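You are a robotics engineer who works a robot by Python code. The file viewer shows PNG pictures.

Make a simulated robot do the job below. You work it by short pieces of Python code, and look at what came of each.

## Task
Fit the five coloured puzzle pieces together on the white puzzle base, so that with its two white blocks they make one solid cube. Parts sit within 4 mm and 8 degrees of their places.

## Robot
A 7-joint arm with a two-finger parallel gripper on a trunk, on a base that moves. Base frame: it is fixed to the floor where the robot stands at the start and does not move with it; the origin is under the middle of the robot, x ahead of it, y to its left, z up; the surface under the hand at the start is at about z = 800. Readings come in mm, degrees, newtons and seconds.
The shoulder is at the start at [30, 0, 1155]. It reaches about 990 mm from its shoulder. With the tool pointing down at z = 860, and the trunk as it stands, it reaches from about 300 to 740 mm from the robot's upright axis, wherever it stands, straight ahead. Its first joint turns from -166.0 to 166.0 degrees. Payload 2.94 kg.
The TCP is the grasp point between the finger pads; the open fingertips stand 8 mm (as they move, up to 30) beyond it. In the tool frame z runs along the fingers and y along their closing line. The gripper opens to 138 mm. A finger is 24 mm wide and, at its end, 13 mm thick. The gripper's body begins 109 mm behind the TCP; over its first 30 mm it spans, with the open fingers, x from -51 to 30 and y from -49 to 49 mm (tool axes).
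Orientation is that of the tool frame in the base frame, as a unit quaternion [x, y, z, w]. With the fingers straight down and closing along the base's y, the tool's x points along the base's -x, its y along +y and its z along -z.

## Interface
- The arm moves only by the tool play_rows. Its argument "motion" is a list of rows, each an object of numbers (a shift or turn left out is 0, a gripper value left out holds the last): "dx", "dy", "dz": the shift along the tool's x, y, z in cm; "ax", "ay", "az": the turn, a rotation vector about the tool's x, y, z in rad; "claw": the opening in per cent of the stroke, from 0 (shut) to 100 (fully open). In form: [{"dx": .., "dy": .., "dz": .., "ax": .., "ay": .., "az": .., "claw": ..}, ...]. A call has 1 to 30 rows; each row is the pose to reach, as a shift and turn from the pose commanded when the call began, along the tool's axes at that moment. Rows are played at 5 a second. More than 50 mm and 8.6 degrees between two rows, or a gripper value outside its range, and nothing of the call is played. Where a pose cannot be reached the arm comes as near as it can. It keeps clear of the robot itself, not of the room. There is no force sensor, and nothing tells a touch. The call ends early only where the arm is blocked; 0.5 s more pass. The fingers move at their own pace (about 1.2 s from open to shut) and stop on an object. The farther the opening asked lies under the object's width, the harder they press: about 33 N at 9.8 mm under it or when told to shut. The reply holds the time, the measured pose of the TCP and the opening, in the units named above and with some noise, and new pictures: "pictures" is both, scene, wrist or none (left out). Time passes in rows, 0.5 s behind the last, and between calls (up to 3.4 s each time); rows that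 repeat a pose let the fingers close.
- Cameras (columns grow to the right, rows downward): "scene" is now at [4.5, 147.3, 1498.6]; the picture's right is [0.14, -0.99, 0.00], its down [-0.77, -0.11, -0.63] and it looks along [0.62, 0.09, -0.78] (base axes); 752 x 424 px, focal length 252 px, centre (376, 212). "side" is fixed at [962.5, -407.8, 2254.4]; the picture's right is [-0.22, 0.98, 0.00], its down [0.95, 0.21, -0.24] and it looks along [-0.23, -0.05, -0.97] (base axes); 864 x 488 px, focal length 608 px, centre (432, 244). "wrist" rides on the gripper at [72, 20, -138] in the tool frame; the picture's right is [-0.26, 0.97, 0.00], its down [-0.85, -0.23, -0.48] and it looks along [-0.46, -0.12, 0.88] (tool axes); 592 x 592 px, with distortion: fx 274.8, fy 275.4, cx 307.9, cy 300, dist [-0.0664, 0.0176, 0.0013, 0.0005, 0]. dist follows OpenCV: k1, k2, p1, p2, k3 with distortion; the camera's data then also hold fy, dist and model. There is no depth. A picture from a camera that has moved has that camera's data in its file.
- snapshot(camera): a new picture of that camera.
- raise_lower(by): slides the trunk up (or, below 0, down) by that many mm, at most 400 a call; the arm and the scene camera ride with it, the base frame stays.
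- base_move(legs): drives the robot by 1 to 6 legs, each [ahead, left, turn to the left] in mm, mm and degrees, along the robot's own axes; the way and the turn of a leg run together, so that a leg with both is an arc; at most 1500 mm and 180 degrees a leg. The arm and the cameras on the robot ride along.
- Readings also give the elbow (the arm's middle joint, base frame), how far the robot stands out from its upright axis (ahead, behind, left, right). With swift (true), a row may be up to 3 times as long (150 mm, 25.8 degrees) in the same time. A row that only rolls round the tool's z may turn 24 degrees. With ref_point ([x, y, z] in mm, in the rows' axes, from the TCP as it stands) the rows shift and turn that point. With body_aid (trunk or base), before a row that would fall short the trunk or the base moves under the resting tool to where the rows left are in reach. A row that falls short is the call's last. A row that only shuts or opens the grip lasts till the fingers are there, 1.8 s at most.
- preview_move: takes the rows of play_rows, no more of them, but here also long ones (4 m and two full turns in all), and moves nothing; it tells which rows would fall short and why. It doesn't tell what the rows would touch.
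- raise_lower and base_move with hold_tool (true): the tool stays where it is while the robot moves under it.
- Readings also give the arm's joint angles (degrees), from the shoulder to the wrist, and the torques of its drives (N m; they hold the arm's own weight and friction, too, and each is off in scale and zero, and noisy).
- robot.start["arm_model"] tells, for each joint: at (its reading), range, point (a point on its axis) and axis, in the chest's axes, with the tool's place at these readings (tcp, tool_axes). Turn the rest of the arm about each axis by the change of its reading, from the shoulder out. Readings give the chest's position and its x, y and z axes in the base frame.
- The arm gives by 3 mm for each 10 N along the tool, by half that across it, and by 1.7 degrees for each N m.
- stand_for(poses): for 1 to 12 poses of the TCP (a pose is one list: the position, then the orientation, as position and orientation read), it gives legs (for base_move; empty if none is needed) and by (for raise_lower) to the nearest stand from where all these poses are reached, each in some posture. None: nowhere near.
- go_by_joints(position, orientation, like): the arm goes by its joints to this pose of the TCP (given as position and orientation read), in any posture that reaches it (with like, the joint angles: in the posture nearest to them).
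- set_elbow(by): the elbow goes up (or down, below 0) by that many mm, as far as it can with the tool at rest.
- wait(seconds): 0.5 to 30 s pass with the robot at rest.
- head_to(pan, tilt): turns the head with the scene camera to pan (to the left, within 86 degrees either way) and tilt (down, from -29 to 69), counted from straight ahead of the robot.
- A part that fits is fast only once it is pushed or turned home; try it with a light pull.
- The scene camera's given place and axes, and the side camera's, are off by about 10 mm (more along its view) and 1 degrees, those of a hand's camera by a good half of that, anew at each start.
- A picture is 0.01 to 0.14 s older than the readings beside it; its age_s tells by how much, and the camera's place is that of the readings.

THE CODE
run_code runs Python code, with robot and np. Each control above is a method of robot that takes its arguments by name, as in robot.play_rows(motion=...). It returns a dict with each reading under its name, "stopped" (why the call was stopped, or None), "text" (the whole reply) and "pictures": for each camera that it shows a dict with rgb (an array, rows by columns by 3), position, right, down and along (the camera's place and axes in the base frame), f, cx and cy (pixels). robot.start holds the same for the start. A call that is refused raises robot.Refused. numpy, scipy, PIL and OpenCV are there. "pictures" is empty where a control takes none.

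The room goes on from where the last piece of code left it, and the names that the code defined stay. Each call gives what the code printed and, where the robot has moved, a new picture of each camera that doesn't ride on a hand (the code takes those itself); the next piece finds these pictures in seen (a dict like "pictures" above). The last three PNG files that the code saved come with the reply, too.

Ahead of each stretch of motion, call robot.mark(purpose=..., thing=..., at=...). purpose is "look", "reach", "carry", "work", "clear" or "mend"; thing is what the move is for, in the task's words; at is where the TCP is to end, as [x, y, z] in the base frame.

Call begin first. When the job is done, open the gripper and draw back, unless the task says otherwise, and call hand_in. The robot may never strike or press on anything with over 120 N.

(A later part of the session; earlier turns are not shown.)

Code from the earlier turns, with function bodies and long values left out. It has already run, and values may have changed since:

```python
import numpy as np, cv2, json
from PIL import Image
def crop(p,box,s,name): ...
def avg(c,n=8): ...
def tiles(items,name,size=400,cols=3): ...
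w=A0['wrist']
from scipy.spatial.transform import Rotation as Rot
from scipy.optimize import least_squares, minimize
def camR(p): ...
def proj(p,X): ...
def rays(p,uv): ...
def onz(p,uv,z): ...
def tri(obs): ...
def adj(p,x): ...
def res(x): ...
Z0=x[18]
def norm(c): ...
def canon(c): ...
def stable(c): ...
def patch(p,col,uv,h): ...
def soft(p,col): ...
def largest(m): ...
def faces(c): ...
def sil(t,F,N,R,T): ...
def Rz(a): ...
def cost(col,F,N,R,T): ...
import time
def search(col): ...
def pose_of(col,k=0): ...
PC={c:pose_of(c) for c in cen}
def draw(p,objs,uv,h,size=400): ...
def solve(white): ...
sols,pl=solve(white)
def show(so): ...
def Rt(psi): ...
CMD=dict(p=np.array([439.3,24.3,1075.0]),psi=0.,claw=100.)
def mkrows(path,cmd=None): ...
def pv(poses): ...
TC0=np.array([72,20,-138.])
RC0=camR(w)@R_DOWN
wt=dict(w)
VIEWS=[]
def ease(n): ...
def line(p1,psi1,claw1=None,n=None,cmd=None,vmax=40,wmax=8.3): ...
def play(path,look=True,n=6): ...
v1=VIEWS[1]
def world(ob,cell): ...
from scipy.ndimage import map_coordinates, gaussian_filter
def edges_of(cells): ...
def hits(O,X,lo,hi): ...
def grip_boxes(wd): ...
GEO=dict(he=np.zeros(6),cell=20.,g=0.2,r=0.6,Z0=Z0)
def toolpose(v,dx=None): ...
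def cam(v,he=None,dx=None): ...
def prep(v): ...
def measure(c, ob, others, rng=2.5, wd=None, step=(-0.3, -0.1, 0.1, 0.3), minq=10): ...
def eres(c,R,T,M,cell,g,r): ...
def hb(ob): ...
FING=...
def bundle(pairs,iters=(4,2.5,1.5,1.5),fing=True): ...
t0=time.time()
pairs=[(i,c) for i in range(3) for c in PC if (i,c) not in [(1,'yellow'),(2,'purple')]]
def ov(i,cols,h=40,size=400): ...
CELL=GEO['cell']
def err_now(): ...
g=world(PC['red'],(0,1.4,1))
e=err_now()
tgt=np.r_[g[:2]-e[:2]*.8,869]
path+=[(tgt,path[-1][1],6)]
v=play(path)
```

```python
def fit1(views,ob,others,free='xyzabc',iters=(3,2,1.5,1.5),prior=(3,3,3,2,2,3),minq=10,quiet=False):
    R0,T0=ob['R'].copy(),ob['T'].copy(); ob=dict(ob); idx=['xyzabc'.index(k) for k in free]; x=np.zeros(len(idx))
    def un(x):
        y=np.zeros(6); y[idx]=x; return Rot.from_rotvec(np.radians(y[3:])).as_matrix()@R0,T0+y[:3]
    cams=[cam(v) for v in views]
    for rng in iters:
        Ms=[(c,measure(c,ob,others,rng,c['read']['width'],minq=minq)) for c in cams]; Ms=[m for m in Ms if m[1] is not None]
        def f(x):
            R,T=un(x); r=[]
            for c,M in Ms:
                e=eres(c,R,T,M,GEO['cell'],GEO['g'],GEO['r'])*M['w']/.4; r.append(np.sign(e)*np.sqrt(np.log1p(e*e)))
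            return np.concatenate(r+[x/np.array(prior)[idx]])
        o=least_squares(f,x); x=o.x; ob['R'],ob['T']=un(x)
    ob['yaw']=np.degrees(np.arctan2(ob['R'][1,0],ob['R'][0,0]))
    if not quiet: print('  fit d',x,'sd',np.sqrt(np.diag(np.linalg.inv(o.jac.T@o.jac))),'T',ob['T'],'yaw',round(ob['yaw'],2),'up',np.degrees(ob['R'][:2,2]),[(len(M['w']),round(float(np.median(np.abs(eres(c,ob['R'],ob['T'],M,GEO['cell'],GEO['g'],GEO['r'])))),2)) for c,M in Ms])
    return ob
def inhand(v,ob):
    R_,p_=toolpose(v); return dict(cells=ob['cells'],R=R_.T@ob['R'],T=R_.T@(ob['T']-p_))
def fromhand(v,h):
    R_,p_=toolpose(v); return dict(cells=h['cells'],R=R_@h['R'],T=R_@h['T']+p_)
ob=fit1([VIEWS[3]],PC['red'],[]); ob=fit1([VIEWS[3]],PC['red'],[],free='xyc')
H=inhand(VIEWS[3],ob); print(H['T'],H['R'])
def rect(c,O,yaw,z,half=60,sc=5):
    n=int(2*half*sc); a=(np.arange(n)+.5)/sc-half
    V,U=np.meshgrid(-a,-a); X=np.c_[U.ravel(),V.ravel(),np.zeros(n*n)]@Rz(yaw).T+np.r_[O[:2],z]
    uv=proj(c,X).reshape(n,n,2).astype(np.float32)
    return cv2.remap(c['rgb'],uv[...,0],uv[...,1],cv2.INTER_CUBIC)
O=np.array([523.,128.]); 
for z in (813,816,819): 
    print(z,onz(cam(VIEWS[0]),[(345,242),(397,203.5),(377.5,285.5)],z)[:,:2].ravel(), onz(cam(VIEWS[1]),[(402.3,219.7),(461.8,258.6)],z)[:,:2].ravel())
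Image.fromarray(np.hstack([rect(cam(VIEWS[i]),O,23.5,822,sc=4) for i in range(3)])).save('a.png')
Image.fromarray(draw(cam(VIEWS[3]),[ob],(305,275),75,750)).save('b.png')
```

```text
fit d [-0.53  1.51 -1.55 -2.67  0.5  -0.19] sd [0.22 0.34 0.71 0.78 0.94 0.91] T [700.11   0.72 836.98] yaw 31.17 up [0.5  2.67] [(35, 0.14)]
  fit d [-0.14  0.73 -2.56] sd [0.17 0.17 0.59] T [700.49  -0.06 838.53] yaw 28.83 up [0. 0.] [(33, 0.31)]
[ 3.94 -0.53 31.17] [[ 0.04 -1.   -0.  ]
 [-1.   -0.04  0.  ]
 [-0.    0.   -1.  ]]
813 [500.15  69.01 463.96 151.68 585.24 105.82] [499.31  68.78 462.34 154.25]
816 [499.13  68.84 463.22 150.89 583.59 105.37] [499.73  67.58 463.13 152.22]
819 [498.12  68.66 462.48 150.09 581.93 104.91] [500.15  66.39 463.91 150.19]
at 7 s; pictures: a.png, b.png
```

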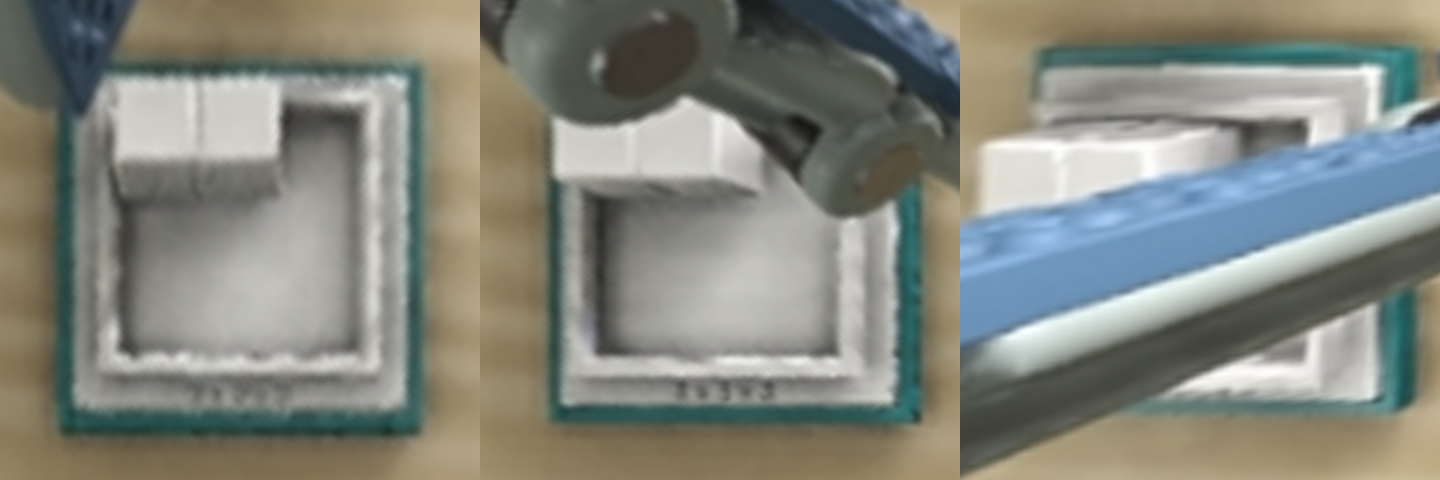

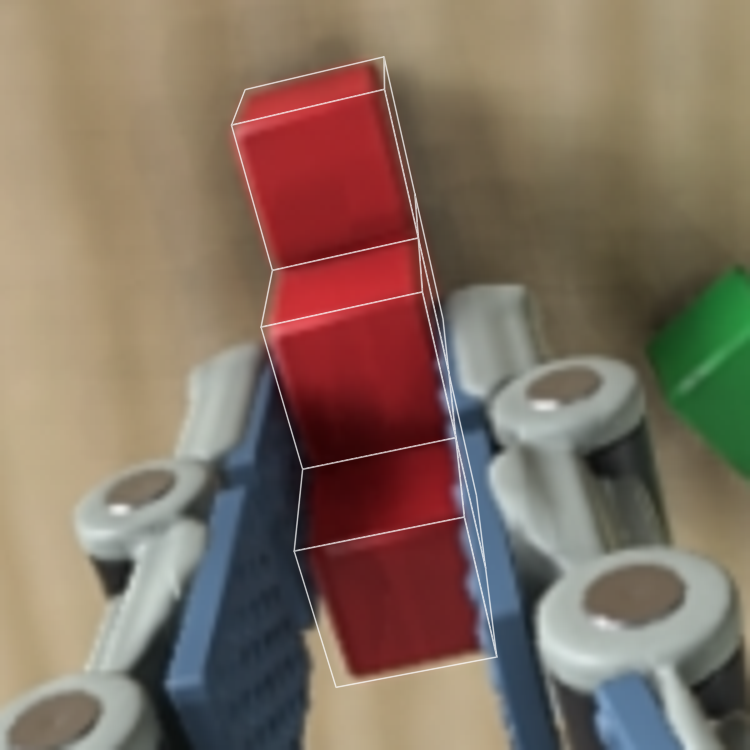

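```python
def grip_boxes(wd):
    B=[]; tip=30.5-22.5*(wd/138)**2.1; h=wd/2
    for sg in(-1,1):
        for (y0,y1,xx,z0,z1) in [(h+.2,h+15,13,tip-30,tip+1),(h+2,h+19,15.5,tip-38,tip-20),(h+.2,h+23,13,tip-66,tip-30),(h+4,h+25,17,tip-80,tip-55),(min(h+6,24),max(h+22,45),14,-110,tip-70)]:
            ys=sorted([sg*y0,sg*y1]); B.append((np.array([-xx,ys[0],z0]),np.array([xx,ys[1],z1])))
    return B
bundle(pairs+[(3,'green')],iters=(2,1.5)); CELL=GEO['cell']
def dbg(v,ob,others,uv=None,h=75,size=750,rng=1.5,minq=10):
    c=cam(v); uv=tuple(np.round(proj(c,ob['T'])[0]).astype(int)) if uv is None else uv
    a=draw(c,[ob]+others,uv,h,size); M=measure(c,ob,others,rng,v['read']['width'],minq=minq)
    if M is not None:
        for q,t in zip(M['pm'],M['typ']):
            z=((q-np.array(uv)+h+.5)*size/2/h-.5); cv2.circle(a,(int(round(z[0])),int(round(z[1]))),2,[(0,255,255),(255,255,0),(255,0,255)][t],-1)
    return a
ob6=fit1([VIEWS[3]],PC['red'],[]); ob3=fit1([VIEWS[3]],PC['red'],[],free='xyc')
for o_ in (ob6,ob3):
    H=inhand(VIEWS[3],o_); print(H['T'],H['R'].ravel())
Image.fromarray(np.hstack([dbg(VIEWS[3],o_,[],(305,275)) for o_ in (ob6,ob3)])).save('a.png')
WH=dict(cells=np.array([[2,2,0],[2,1,0]]),R=Rz(23.5),T=np.r_[O,831]+Rz(23.5)@[20,10,0])
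WH=fit1(VIEWS[:3],WH,[],free='xyzc',minq=6)
Image.fromarray(np.hstack([dbg(VIEWS[i],WH,[],None,30,500,minq=6) for i in range(3)])).save('b.png')
```

```text
he [ 0.85 -0.3  -0.07] [2.37 0.67 1.41] sd [0.08 0.08 0.11] [0.31 0.33 1.04]
cell g r Z0 tips [ 19.8    0.36   1.03 813.48   7.91  28.48  11.43] [0.07 0.06 0.23 1.21 0.97 1.17 0.15]
 view 0 [ 0.02  0.07 -0.01] [-0.16  0.13 -0.48]
 view 1 [ 0.02 -0.03 -0.05] [0.24 0.09 0.46]
 view 2 [0.03 0.02 0.06] [0.22 0.31 0.46]
 view 3 [ 0.01 -0.    0.02] [-0.31 -0.53 -0.43]
  blue [672.54 138.7  838.87] -18.59 [(0, 43, 0.13), (1, 72, 0.2), (2, 89, 0.23)]
  green [622.42  -9.81 830.95] -27.78 [(0, 49, 0.22), (1, 56, 0.23), (2, 28, 0.23), (3, 49, 0.13)]
  purple [514.59 308.06 823.03] 36.76 [(0, 90, 0.21), (1, 61, 0.13)]
  red [700.74  -0.48 838.87] 31.51 [(0, 78, 0.12), (1, 46, 0.25), (2, 52, 0.22)]
  yellow [602.07 187.25 830.95] -23.34 [(0, 28, 0.51), (2, 72, 0.24)]
  fit d [-1.15  0.5  -2.2  -1.96 -0.3  -0.01] sd [0.21 0.32 0.61 0.75 0.91 0.89] T [699.59   0.02 836.67] yaw 31.49 up [-0.3   1.96] [(39, 0.13)]
  fit d [-0.93 -0.49 -0.11] sd [0.09 0.1  0.28] T [699.81  -0.97 838.87] yaw 31.4 up [0. 0.] [(41, 0.36)]
[ 3.11 -0.33 32.61] [-0.01 -1.   -0.04 -1.    0.01 -0.01  0.01  0.04 -1.  ]
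[ 4.07 -0.01 30.4 ] [-0. -1. -0. -1.  0.  0. -0.  0. -1.]
  fit d [ 0.64  0.4   1.   -0.33] sd [0.38 0.45 0.92 1.16] T [537.99 145.54 832.  ] yaw 23.17 up [0. 0.] [(30, 0.37), (3, 0.12)]
at 7 s; pictures: a.png, b.png
```

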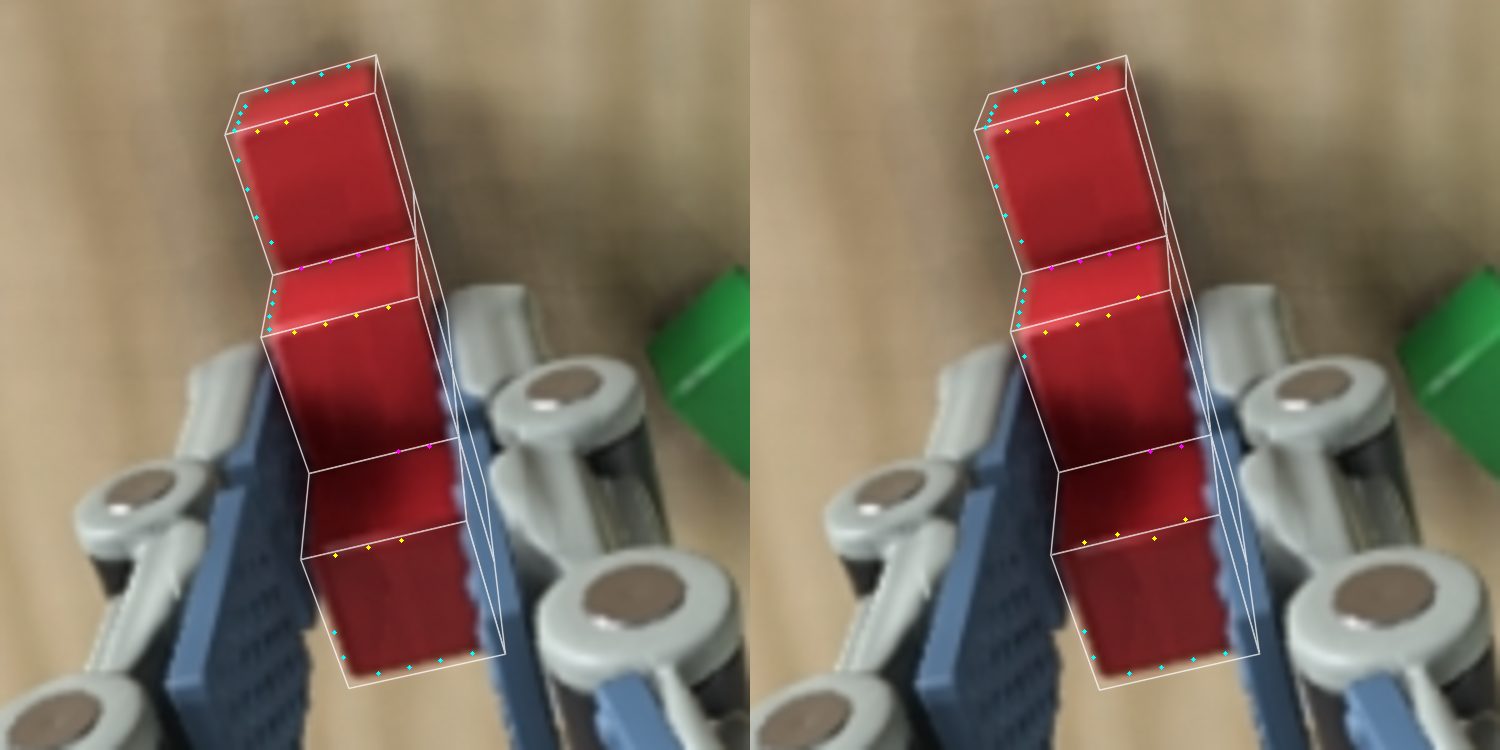

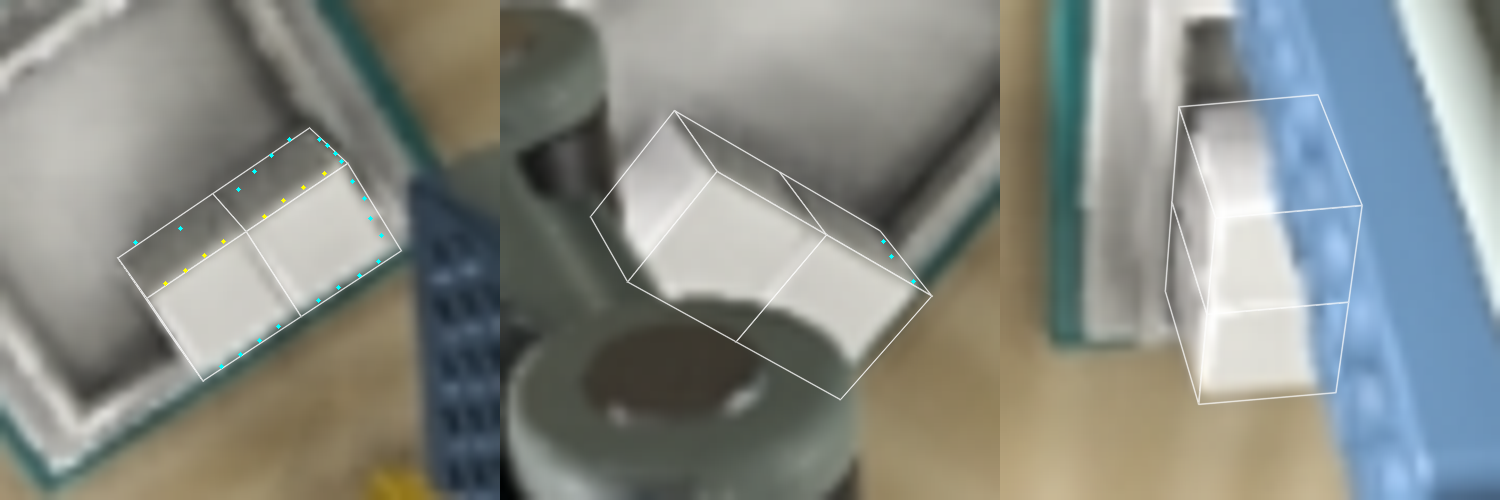

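```python
def bez(ctrl,psi1,claw1=None,n=None,psi_win=(0.,1.),claw_win=(0.,.8),cmd=None,vmax=42,wmax=8.3):
    cmd=cmd or CMD; claw1=cmd['claw'] if claw1 is None else claw1
    Pn=np.array([cmd['p']]+list(ctrl),float); k=len(Pn)-1
    from math import comb
    tt=np.linspace(0,1,400); B=sum(comb(k,i)*(tt**i*(1-tt)**(k-i))[:,None]*Pn[i] for i in range(k+1))
    sl=np.r_[0,np.cumsum(np.linalg.norm(np.diff(B,axis=0),axis=1))]; sl/=sl[-1]
    def win(t,wn):
        u=np.clip((t-wn[0])/(wn[1]-wn[0]),0,1); return .5*u+.5*u*u*(3-2*u)
    for nn in range(n or 3,31):
        path=[]
        for t,e in zip(np.arange(1,nn+1)/nn,ease(nn)):
            path.append((np.array([np.interp(e,sl,B[:,j]) for j in range(3)]),cmd['psi']+(psi1-cmd['psi'])*win(t,psi_win),cmd['claw']+(claw1-cmd['claw'])*win(t,claw_win)))
        pp=np.array([cmd['p']]+[q[0] for q in path]); ps=np.array([cmd['psi']]+[q[1] for q in path])
        if np.linalg.norm(np.diff(pp,axis=0),axis=1).max()<=vmax and np.abs(np.diff(ps)).max()<=wmax: return path
    raise Exception('too long')
HELD=inhand(VIEWS[3],ob3)
robot.mark(purpose='carry',thing='red puzzle piece',at=[522,149,878])
path=bez([(698,3.5,945),(650,95,945),(580,135,932)],33,psi_win=(.12,1)); print(len(path)); print(np.array([np.r_[p,a] for p,a,c in path]))
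v=play(path,n=10)
crop(v,(170,90,470,390),4,'a.png')
```

```text
16
[[697.83   3.81 875.85 121.4 ]
 [697.13   5.1  885.23 121.14]
 [695.28   8.42 896.37 117.26]
 [691.65  14.68 907.95 112.26]
 [685.9   24.1  918.35 106.31]
 [678.2   35.93 926.52  99.61]
 [669.    49.13 932.28  92.34]
 [658.73  62.79 935.92  84.7 ]
 [647.74  76.24 937.86  76.88]
 [636.34  88.97 938.49  69.07]
 [624.87 100.6  938.16  61.46]
 [613.67 110.83 937.19  54.23]
 [603.13 119.46 935.86  47.58]
 [593.69 126.36 934.41  41.7 ]
 [585.81 131.53 933.06  36.78]
 [580.   135.   932.    33.  ]]
t 10.6 stopped None cmd [580. 135. 932.] 33.0 meas [581.0, 134.2, 930.6] drot [0.  0.  0.1] w 19.8
  q [-14.0, 43.1, -0.3, 85.4, 0.2, 51.5, -19.5] tau [0.15, -16.23, -0.28, -7.0, 0.17, 0.11, -0.12] chest [0.1, 0.4, 1155.9]
["joints allow a turn about the tool's z of: [230.0, -190.0]"]
wrist 4.0143350075372215 [0. 0. 0.]
  view 4 tool from cam [579.12 134.67 931.56] [-0.1   0.    0.13]
at 11 s; pictures: scene, side, a.png
```

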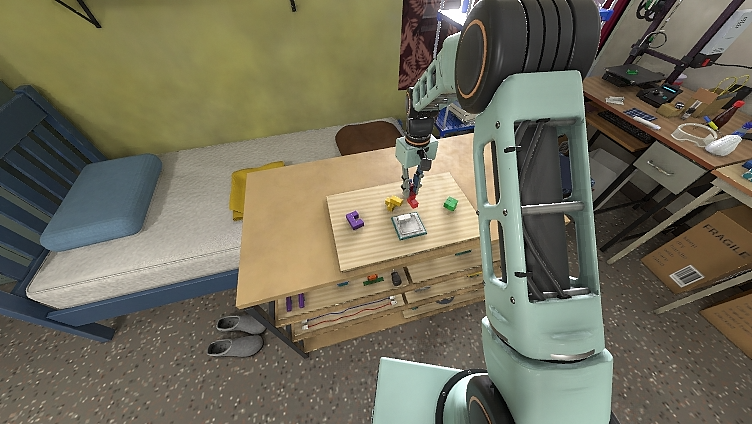

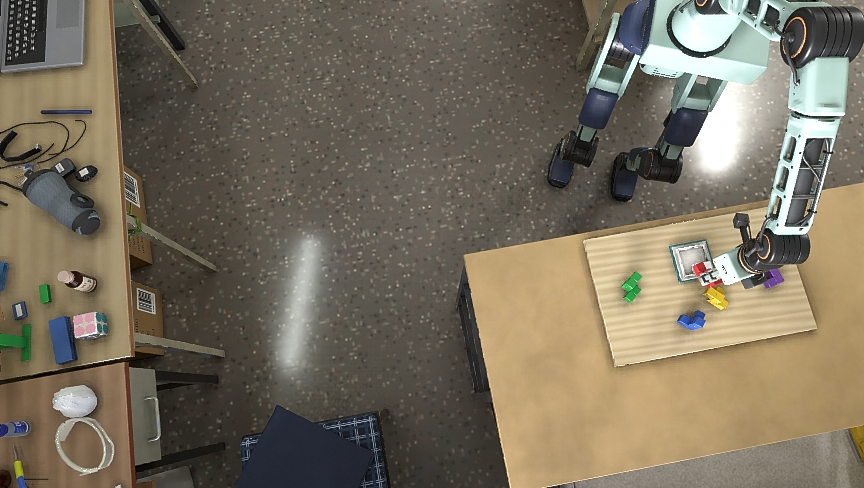

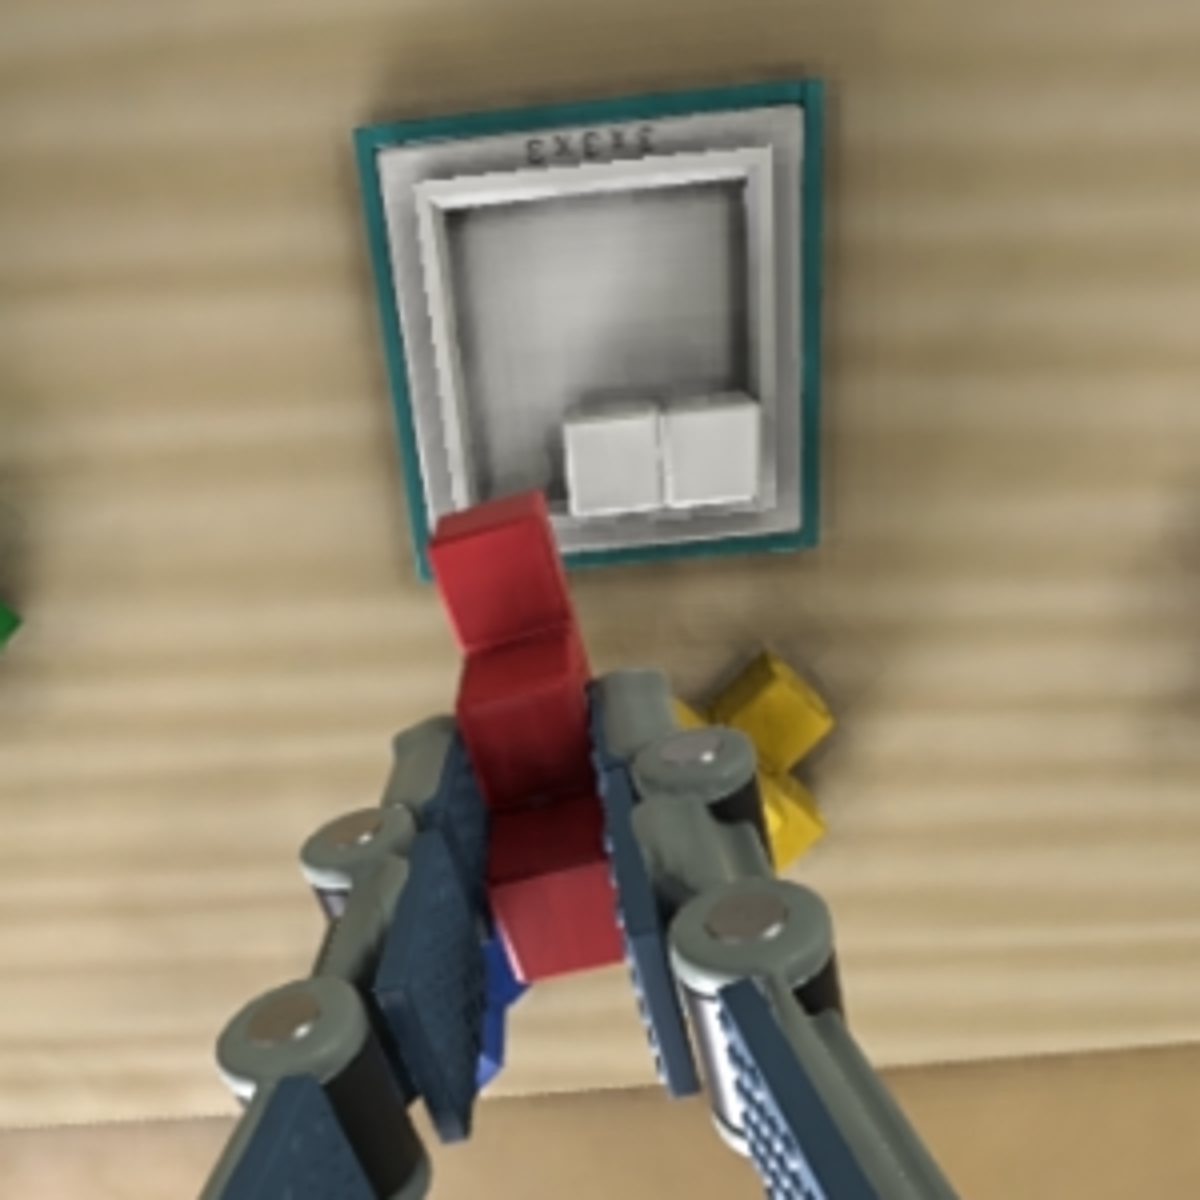

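```python
Image.fromarray(rect(cam(VIEWS[4]),O,23.5,824,half=55,sc=10)).save('a.png')
def edge_search(c,X,Tn,rng,ok,minq=8,sign=None):
    img=prep(c); uv=proj(c,X)
    ok=ok&(uv>6).all(1)&(uv[:,0]<img.shape[1]-6)&(uv[:,1]<445+np.clip(400-uv[:,0],0,400)*.13)
    tg=proj(c,X+Tn)-uv; tl=np.linalg.norm(tg,axis=1); tg/=tl[:,None]; nr=np.c_[-tg[:,1],tg[:,0]]
    ss=np.arange(-rng-.5,rng+.51,.125); prof=0
    for o_ in(-1,0,1):
        pts=uv[:,None]+ss[None,:,None]*nr[:,None]+o_*tg[:,None]*1.3
        prof=prof+np.stack([map_coordinates(img[...,k],[pts[...,1],pts[...,0]],order=3,mode='nearest') for k in range(3)],-1)/3
    gr=np.linalg.norm(prof[:,8:]-prof[:,:-8],axis=2); sc=ss[4:-4]
    k=np.argmax(gr*np.exp(-.5*(sc/(rng*.9))**2),1); ii=np.arange(len(k))
    for it in range(6):
        kp=np.clip(k+1,0,len(sc)-1); km=np.clip(k-1,0,len(sc)-1)
        k=np.where(gr[ii,kp]>gr[ii,k],kp,np.where(gr[ii,km]>gr[ii,k],km,k))
    q=gr[ii,k]; ok=ok&(q>minq)&(k>0)&(k<len(sc)-1)
    return uv+sc[k][:,None]*nr,nr,ok
def visible(c,X,objs,mg=1.5):
    ok=np.ones(len(X),bool); cell=GEO['cell']
    for o2 in objs:
        O2=o2['R'].T@(c['position']-o2['T']); X2=(X-o2['T'])@o2['R']
        for cc in (o2['cells']-o2['cells'].mean(0))*cell: ok&=~hits(O2,X2,cc-cell/2-mg,cc+cell/2+mg)
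    Ot=c['Rw'].T@(c['position']-c['pw']); Xt=(X-c['pw'])@c['Rw']
    for lo,hi in grip_boxes(c['read']['width']): ok&=~hits(Ot,Xt,lo-2,hi+2)
    return ok
SQ=[];ST=[];SN=[]
for k in range(4):
    n=Rz(90*k)@[1,0,0]; t=Rz(90*k)@[0,1,0]
    for s_ in np.linspace(-.9,.9,16): SQ.append(n+s_*t); ST.append(t); SN.append(n)
SQ,ST,SN=map(np.array,(SQ,ST,SN))
BASE=dict(O=np.array([523.,128.]),yaw=23.3,a=[45.8,41.5,34.5],z=[819.5,820.,826.])
def sqpts(Ob,yaw,a,z): return (SQ*a)@Rz(yaw).T+np.r_[Ob,z]
def drawsq(i,h=70,size=700):
    c=cam(VIEWS[i]); u,v_=np.round(proj(c,np.r_[BASE['O'],822])[0]).astype(int); a=draw(c,[WH],(u,v_),h,size)
    for aa,zz in zip(BASE['a'],BASE['z']):
        for q in proj(c,sqpts(BASE['O'],BASE['yaw'],aa,zz)):
            z=((q-[u,v_]+h+.5)*size/2/h-.5); cv2.circle(a,(int(round(z[0])),int(round(z[1]))),1,(255,0,0),-1)
    return a
for z in(816,819,822,825,828):
    X=onz(cam(VIEWS[4]),np.array([(356,130),(822,78),(817,546),(377,149),(803,103),(800,529),(416,185),(772,146),(775,506)])/4+[169.5,89.5],z)
    print(z,((X[:,:2]-O)@Rz(23.5)[:2,:2]).ravel())
Image.fromarray(np.hstack([drawsq(4),drawsq(1,60)])).save('b.png')
```

```text
816 [-45.51 -44.08 -45.84  47.47  46.44  47.36 -41.81 -40.48 -41.9   43.77  42.16  43.4  -34.7  -33.71 -34.97  37.61  36.44  37.69]
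819 [-45.24 -43.65 -45.57  46.8   45.62  46.7  -41.58 -40.1  -41.67  43.15  41.39  42.79 -34.55 -33.4  -34.82  37.07  35.74  37.14]
822 [-44.97 -43.22 -45.29  46.14  44.8   46.04 -41.35 -39.71 -41.44  42.54  40.62  42.17 -34.41 -33.1  -34.67  36.52  35.03  36.6 ]
825 [-44.69 -42.79 -45.01  45.48  43.97  45.38 -41.12 -39.33 -41.21  41.92  39.85  41.56 -34.26 -32.79 -34.52  35.98  34.33  36.06]
828 [-44.42 -42.37 -44.73  44.82  43.15  44.72 -40.89 -38.94 -40.98  41.3   39.08  40.95 -34.12 -32.49 -34.38  35.44  33.63  35.51]
at 11 s; pictures: a.png, b.png
```

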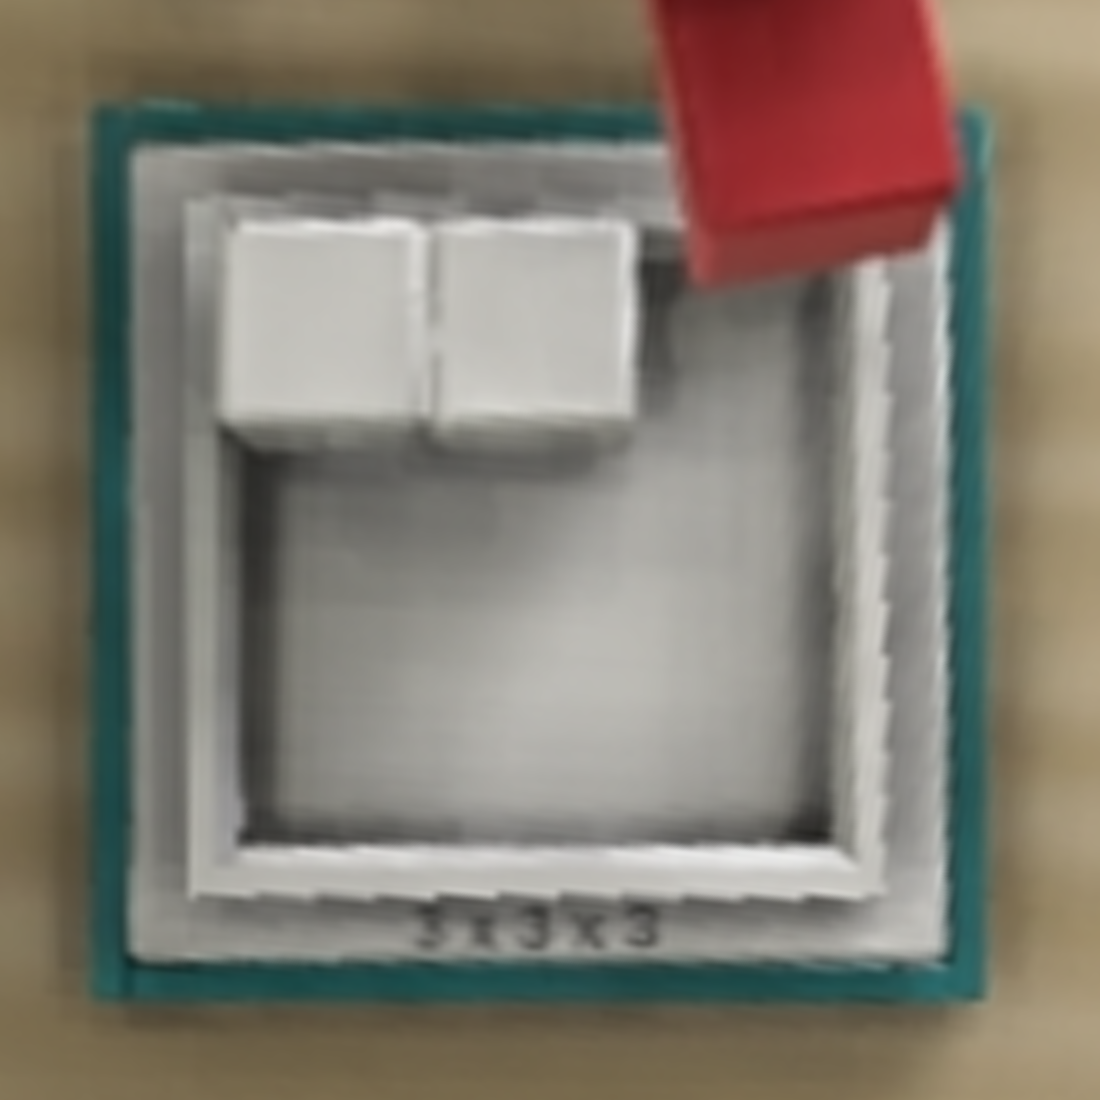

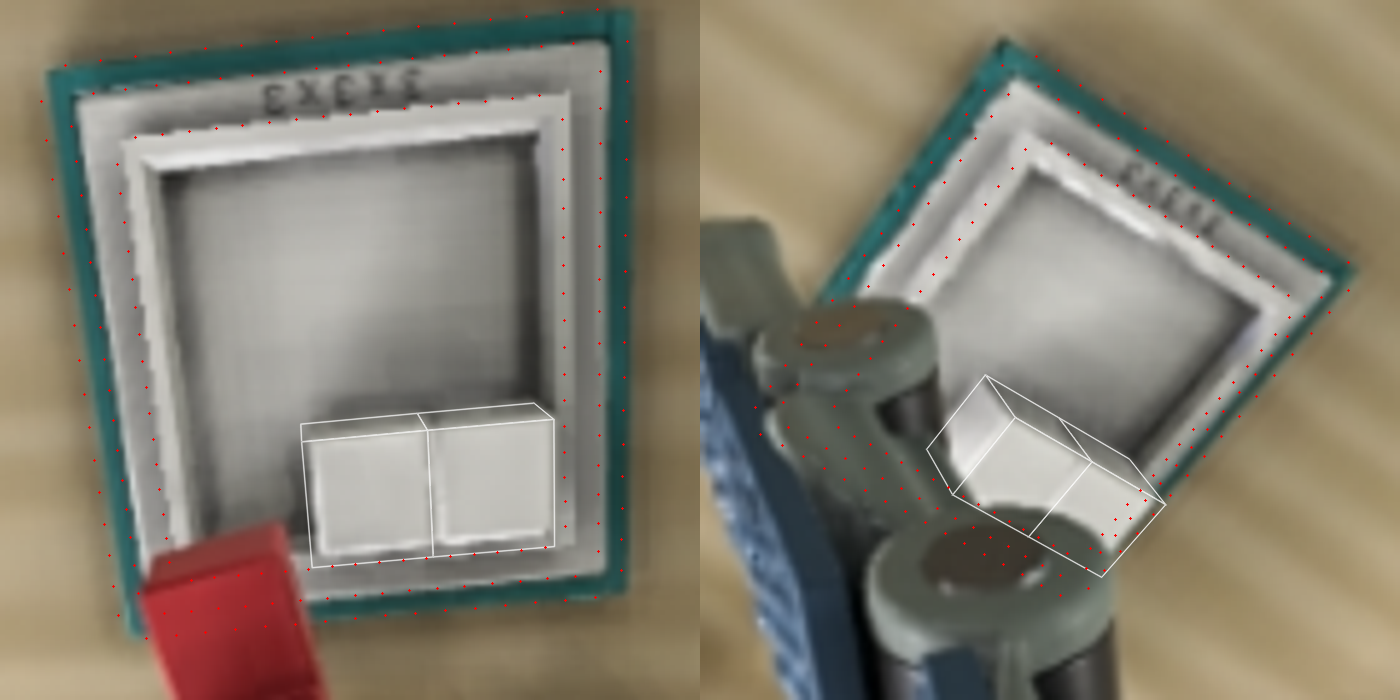

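```python
BASE.update(O=np.array([522.2,129.2]),zf=821.)
def white_ob(Ob=None,yaw=None,zf=None,cell=None):
    Ob=BASE['O'] if Ob is None else Ob; yaw=BASE['yaw'] if yaw is None else yaw; zf=BASE['zf'] if zf is None else zf; cell=cell or GEO['cell']
    return dict(cells=np.array([[2,2,0],[2,1,0]]),R=Rz(yaw),T=np.r_[Ob,zf+cell/2]+Rz(yaw)@[cell,cell/2,0])
for i in range(4): VIEWS[i]['occ']=[]
VIEWS[4]['occ']=[fromhand(VIEWS[4],HELD)]
def base_meas(c,rng,occ):
    out=[]
    for k,(aa,zz) in enumerate(zip(BASE['a'],BASE['z'])):
        X=sqpts(BASE['O'],BASE['yaw'],aa,zz); vd=c['position']-X; vd/=np.linalg.norm(vd,axis=1)[:,None]
        fs=((SN@Rz(BASE['yaw']).T)*vd).sum(1)
        ok=visible(c,X,occ+[white_ob()])
        if k==0: ok&=fs<0.02
        pm,nr,ok=edge_search(c,X,ST@Rz(BASE['yaw']).T,rng,ok)
        if ok.sum()>2: out.append((k,ok,pm[ok],nr[ok]))
    return out
def bundle2(pairs,bviews,iters=(2,1.5),wviews=()):
    vs=sorted({i for i,c in pairs}|set(bviews)); cs=sorted({c for i,c in pairs})
    for rng in iters:
        Ms=[];Bs=[];Ws=[]
        for i,c in pairs:
            oth=[PC[o] for o in VIEWS[i].get('there',list(PC)) if o!=c]+VIEWS[i].get('occ',[])
            M=measure(cam(VIEWS[i]),PC[c],oth,rng,VIEWS[i]['read']['width'])
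            if M is not None: M['w']=M['w']*np.where(M['typ']==1,.5,1); Ms.append((i,c,M))
        for i in bviews: Bs+=[(i,)+b for b in base_meas(cam(VIEWS[i]),rng,VIEWS[i].get('occ',[])+[PC[o] for o in VIEWS[i].get('there',[])])]
        for i in wviews:
            M=measure(cam(VIEWS[i]),white_ob(),VIEWS[i].get('occ',[])+[PC[o] for o in VIEWS[i].get('there',[])],rng,VIEWS[i]['read']['width'],minq=8)
            if M is not None: Ws.append((i,M))
        NB=23
        x0=np.r_[GEO['he'],GEO['cell'],GEO['g'],GEO['r'],GEO['Z0'],8,28,11.5,BASE['O'],BASE['yaw'],BASE['a'],BASE['z'],BASE['zf'],np.concatenate([VIEWS[i].get('dx',np.zeros(6)) for i in vs]),np.concatenate([np.r_[PC[c]['T'][:2],PC[c]['yaw']] for c in cs])]
        def un(x):
            dv={i:x[NB+6*k:NB+6+6*k] for k,i in enumerate(vs)}; o=NB+6*len(vs)
            pp={c:(Rz(x[o+3*k+2]),np.r_[x[o+3*k:o+3*k+2],(x[9]-x[7] if 'lvl' not in PC[c] else x[22]+PC[c]['lvl']*x[6])+hb(PC[c])*x[6]],x[o+3*k+2]) for k,c in enumerate(cs)}
            return dv,pp
        rb=lambda e:np.sign(e)*np.sqrt(np.log1p(e*e))
        def f(x):
            dv,pp=un(x); cams={i:cam(VIEWS[i],x[:6],dv[i]) for i in vs}; r=[]
            for i,c,M in Ms: r.append(rb(eres(cams[i],pp[c][0],pp[c][1],M,x[6],x[7],x[8])*M['w']/.4))
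            for i,k,ok,pm,nr in Bs: r.append(rb(((proj(cams[i],sqpts(x[13:15],x[15],x[16+k],x[19+k])[ok])-pm)*nr).sum(1)/.5))
            wo=white_ob(x[13:15],x[15],x[22],x[6])
            for i,M in Ws: r.append(rb(eres(cams[i],wo['R'],wo['T'],M,x[6],x[7],x[8])*M['w']/.6))
            ct=cam(dict(w,Rtool=np.eye(3),ptool=np.zeros(3),dx=np.zeros(6)),x[:6])
            r.append(np.concatenate([(proj(ct,(np.sign(a)*x[12],b,x[10+k]))[0]-uv)/.6 for k,(a,b,_),uv in FING]))
            r.append(x[:6]/np.r_[[.01]*3,[4]*3]); r.append([(x[6]-20)/.5,(x[7]-.2)/.3,(x[8]-.6)/.5,(x[10]-8)/1,(x[12]-12)/.5,(x[22]-x[20])/3])
            r.append((x[16:22]-x0[16:22])/10)
            for i in vs: r.append(dv[i]/np.r_[[.0012]*3,[.5]*3])
            return np.concatenate(r)
        o=least_squares(f,x0,x_scale='jac',max_nfev=15); x=o.x; dv,pp=un(x)
        GEO.update(he=x[:6],cell=x[6],g=x[7],r=x[8],Z0=x[9]); BASE.update(O=x[13:15],yaw=x[15],a=x[16:19],z=x[19:22],zf=x[22])
        for i in vs: VIEWS[i]['dx']=dv[i]
        for c in cs: PC[c].update(R=pp[c][0],T=pp[c][1],yaw=pp[c][2])
    global CELL; CELL=GEO['cell']
    sd=np.sqrt(np.diag(np.linalg.inv(o.jac.T@o.jac)))
    print('he',np.degrees(x[:3]),x[3:6],'sd',np.degrees(sd[:3]),sd[3:6]); print('cell g r Z0 tips',x[6:13],sd[6:13]); print('base',x[13:23],sd[13:23])
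    for i in vs: print(' view',i,np.degrees(dv[i][:3]),dv[i][3:])
    for c in cs: print(' ',c,PC[c]['T'],round(PC[c]['yaw'],2),[(i,len(M['w']),round(float(np.median(np.abs(eres(cam(VIEWS[i]),PC[c]['R'],PC[c]['T'],M,x[6],x[7],x[8])))),2)) for i,c2,M in Ms if c2==c])
VIEWS[4]['there']=['blue','green','purple','yellow']
pairs=[p for p in pairs if p!=(0,'yellow')]+[(3,'green'),(4,'yellow'),(4,'purple'),(4,'green')]
t0=time.time(); bundle2(pairs,[0,1,2,4],iters=(2.5,1.5,1.2),wviews=[0,1,4]); print(time.time()-t0)
WH=white_ob()
Image.fromarray(np.hstack([drawsq(4),drawsq(1,60)])).save('b.png')
crop(VIEWS[4],(0,0,592,592),1.5,'a.png')
for k in (3,4):
    for fr in ('xyzabc','xyzc'):
        o_=fit1([VIEWS[k]],fromhand(VIEWS[k],HELD),[],free=fr); H=inhand(VIEWS[k],o_); print(k,H['T'],H['R'].ravel())
```

```text
he [ 0.72 -0.2   0.07] [1.99 0.9  1.22] sd [0.07 0.07 0.1 ] [0.29 0.3  1.02]
cell g r Z0 tips [ 19.88   0.29   1.14 811.71   7.93  28.57  11.43] [0.06 0.06 0.21 1.12 0.96 1.16 0.15]
base [522.97 128.59  23.55  46.34  42.03  35.08 815.97 817.63 824.36 820.56] [0.35 0.36 0.13 0.13 0.1  0.09 1.18 1.13 1.16 1.22]
 view 0 [0.03 0.06 0.01] [-0.21  0.34 -0.66]
 view 1 [ 0.03  0.02 -0.06] [-0.27  0.36  0.28]
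 view 2 [0.04 0.04 0.08] [0.19 0.33 0.02]
 view 3 [-0.01 -0.02  0.02] [-0.01 -0.66 -0.7 ]
 view 4 [-0.06 -0.04 -0.01] [ 0.3  -0.37  1.06]
  blue [672.29 139.39 837.25] -18.14 [(0, 41, 0.19), (1, 78, 0.22), (2, 89, 0.19)]
  green [622.22  -9.74 829.3 ] -27.72 [(0, 48, 0.21), (1, 56, 0.25), (2, 27, 0.17), (3, 46, 0.11), (4, 64, 0.22)]
  purple [513.76 308.51 821.35] 36.57 [(0, 93, 0.21), (1, 62, 0.11), (4, 88, 0.2)]
  red [700.73  -0.26 837.25] 31.73 [(0, 74, 0.16), (1, 45, 0.28), (2, 49, 0.18)]
  yellow [601.55 187.74 829.3 ] -23.21 [(2, 68, 0.17), (4, 8, 0.12)]
45.999491453170776
  fit d [-0.33  1.27 -3.06 -2.18 -0.41  0.27] sd [0.21 0.32 0.62 0.75 0.91 0.89] T [699.78   0.16 835.54] yaw 31.65 up [-0.43  2.19] [(39, 0.13)]
3 [ 2.82 -0.38 33.47] [-0.01 -1.   -0.04 -1.    0.01 -0.01  0.01  0.04 -1.  ]
  fit d [-0.15  0.52 -1.36  0.1 ] sd [0.09 0.26 0.45 0.28] T [699.97  -0.58 837.25] yaw 31.5 up [-0.02  0.01] [(40, 0.38)]
3 [ 3.55 -0.15 31.76] [-0.01 -1.   -0.   -1.    0.01  0.   -0.    0.   -1.  ]
  fit d [ 1.23  0.47 -3.34 -0.02  2.55 -0.47] sd [0.36 0.19 0.69 0.92 0.87 0.96] T [577.27 132.46 898.88] yaw -57.14 up [2.64 0.32] [(34, 0.19)]
4 [ 2.78 -0.28 33.74] [ 0.   -1.   -0.04 -1.   -0.   -0.02  0.02  0.04 -1.  ]
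  fit d [ 0.33  0.18 -1.33 -1.19] sd [0.26 0.09 0.43 0.28] T [576.36 132.17 900.88] yaw -57.84 up [0.1  0.32] [(35, 0.37)]
4 [ 3.7  -0.03 31.73] [ 0.02 -1.   -0.   -1.   -0.02  0.   -0.    0.   -1.  ]
at 11 s; pictures: b.png, a.png
```

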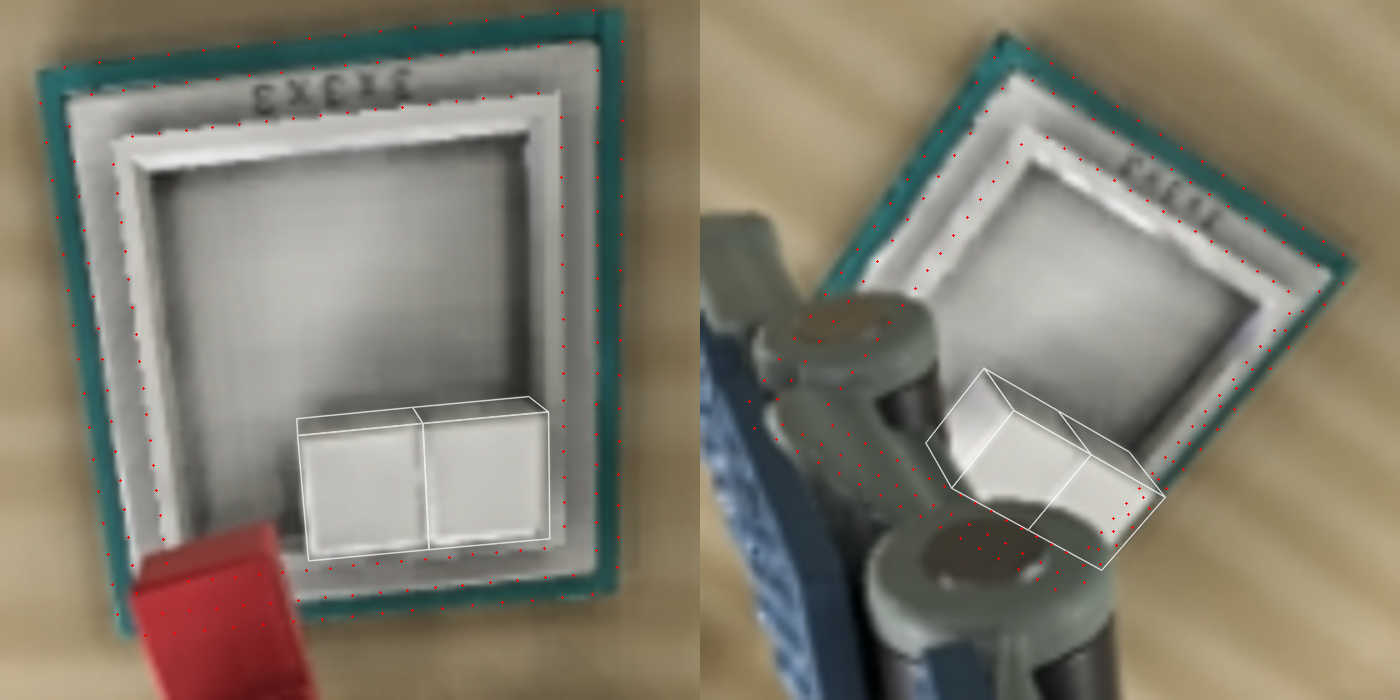

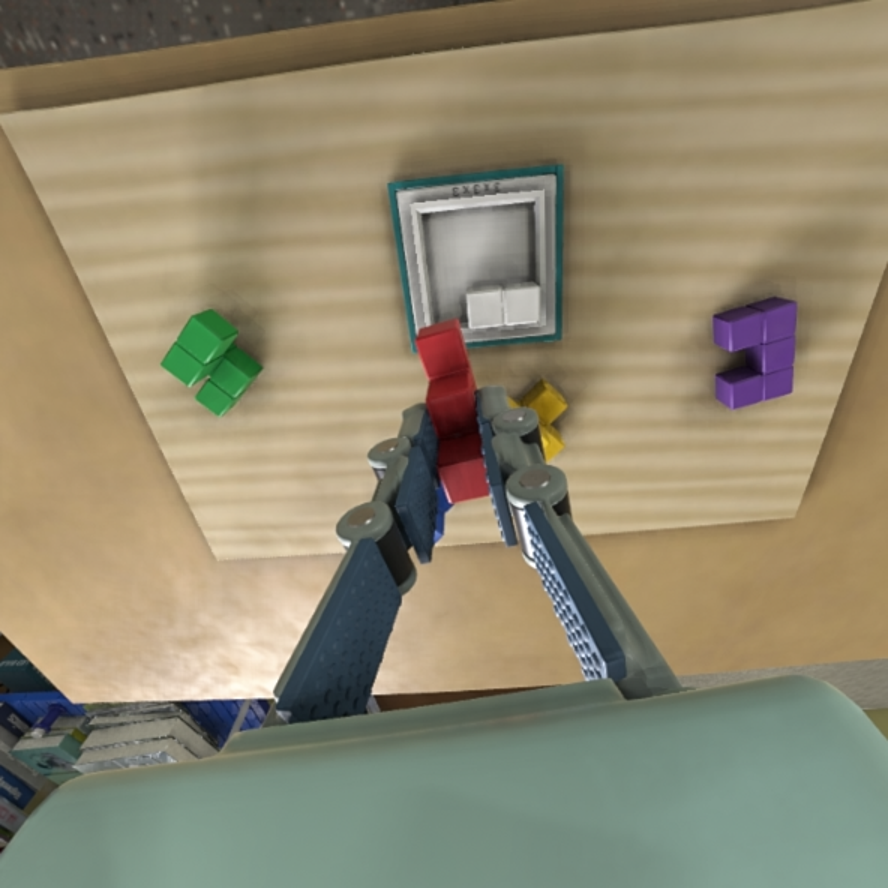

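```python
SOL=sols[0]
def target(col,off=(0,0,0),zf=None):
    cells=np.array(sorted(SOL[col])); zf=BASE['zf'] if zf is None else zf
    Rb=Rz(BASE['yaw']); T=np.r_[BASE['O'],zf]+Rb@((cells.mean(0)-[1,1,-.5])*GEO['cell']+off)
    Q=[Q for Q in pl[col][SOL[col]] if Q[2,2]==1][0]
    return dict(cells=PC[col]['cells'],R=Rb@Q,T=T)
def tcp_for(tg,H):
    Rw=tg['R']@H['R'].T; psi=np.degrees(np.arctan2(-Rw[1,0],-Rw[0,0]))
    return tg['T']-Rt(psi)@H['T'],psi
HELD=dict(cells=PC['red']['cells'],R=np.array([[0,-1,0],[-1,0,0],[0,0,-1.]]),T=np.array([3.6,-.1,31.7]))
p,psi=tcp_for(target('red',(-.4,0,0),zf=818),HELD); print(p,psi)
hov=p+[0,0,28]
v=play(bez([(545,145,930),hov+[0,0,14],hov],psi,n=6),n=10)
v['occ']=[fromhand(v,HELD)]; v['there']=['blue','green','purple','yellow']
crop(v,(190,160,410,380),5,'a.png')
```

```text
[521.57 149.77 875.54] 23.551763402577265
t 12.1 stopped None cmd [521.57 149.77 903.54] 23.55 meas [520.4, 148.5, 902.2] drot [-0.09 -0.14 -0.01] w 19.8
  q [-18.6, 39.2, -2.2, 98.9, 2.0, 41.9, -8.3] tau [0.7, -15.52, -0.61, -6.22, 0.16, 0.07, -0.11] chest [0.1, 0.5, 1155.9]
["joints allow a turn about the tool's z of: [220.0, -210.0]"]
wrist 4.6725708912693955 [0. 0. 0.]
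  view 5 tool from cam [521.04 148.47 903.66] [-0.11  0.09  0.16]
at 12 s; pictures: scene, side, a.png
```

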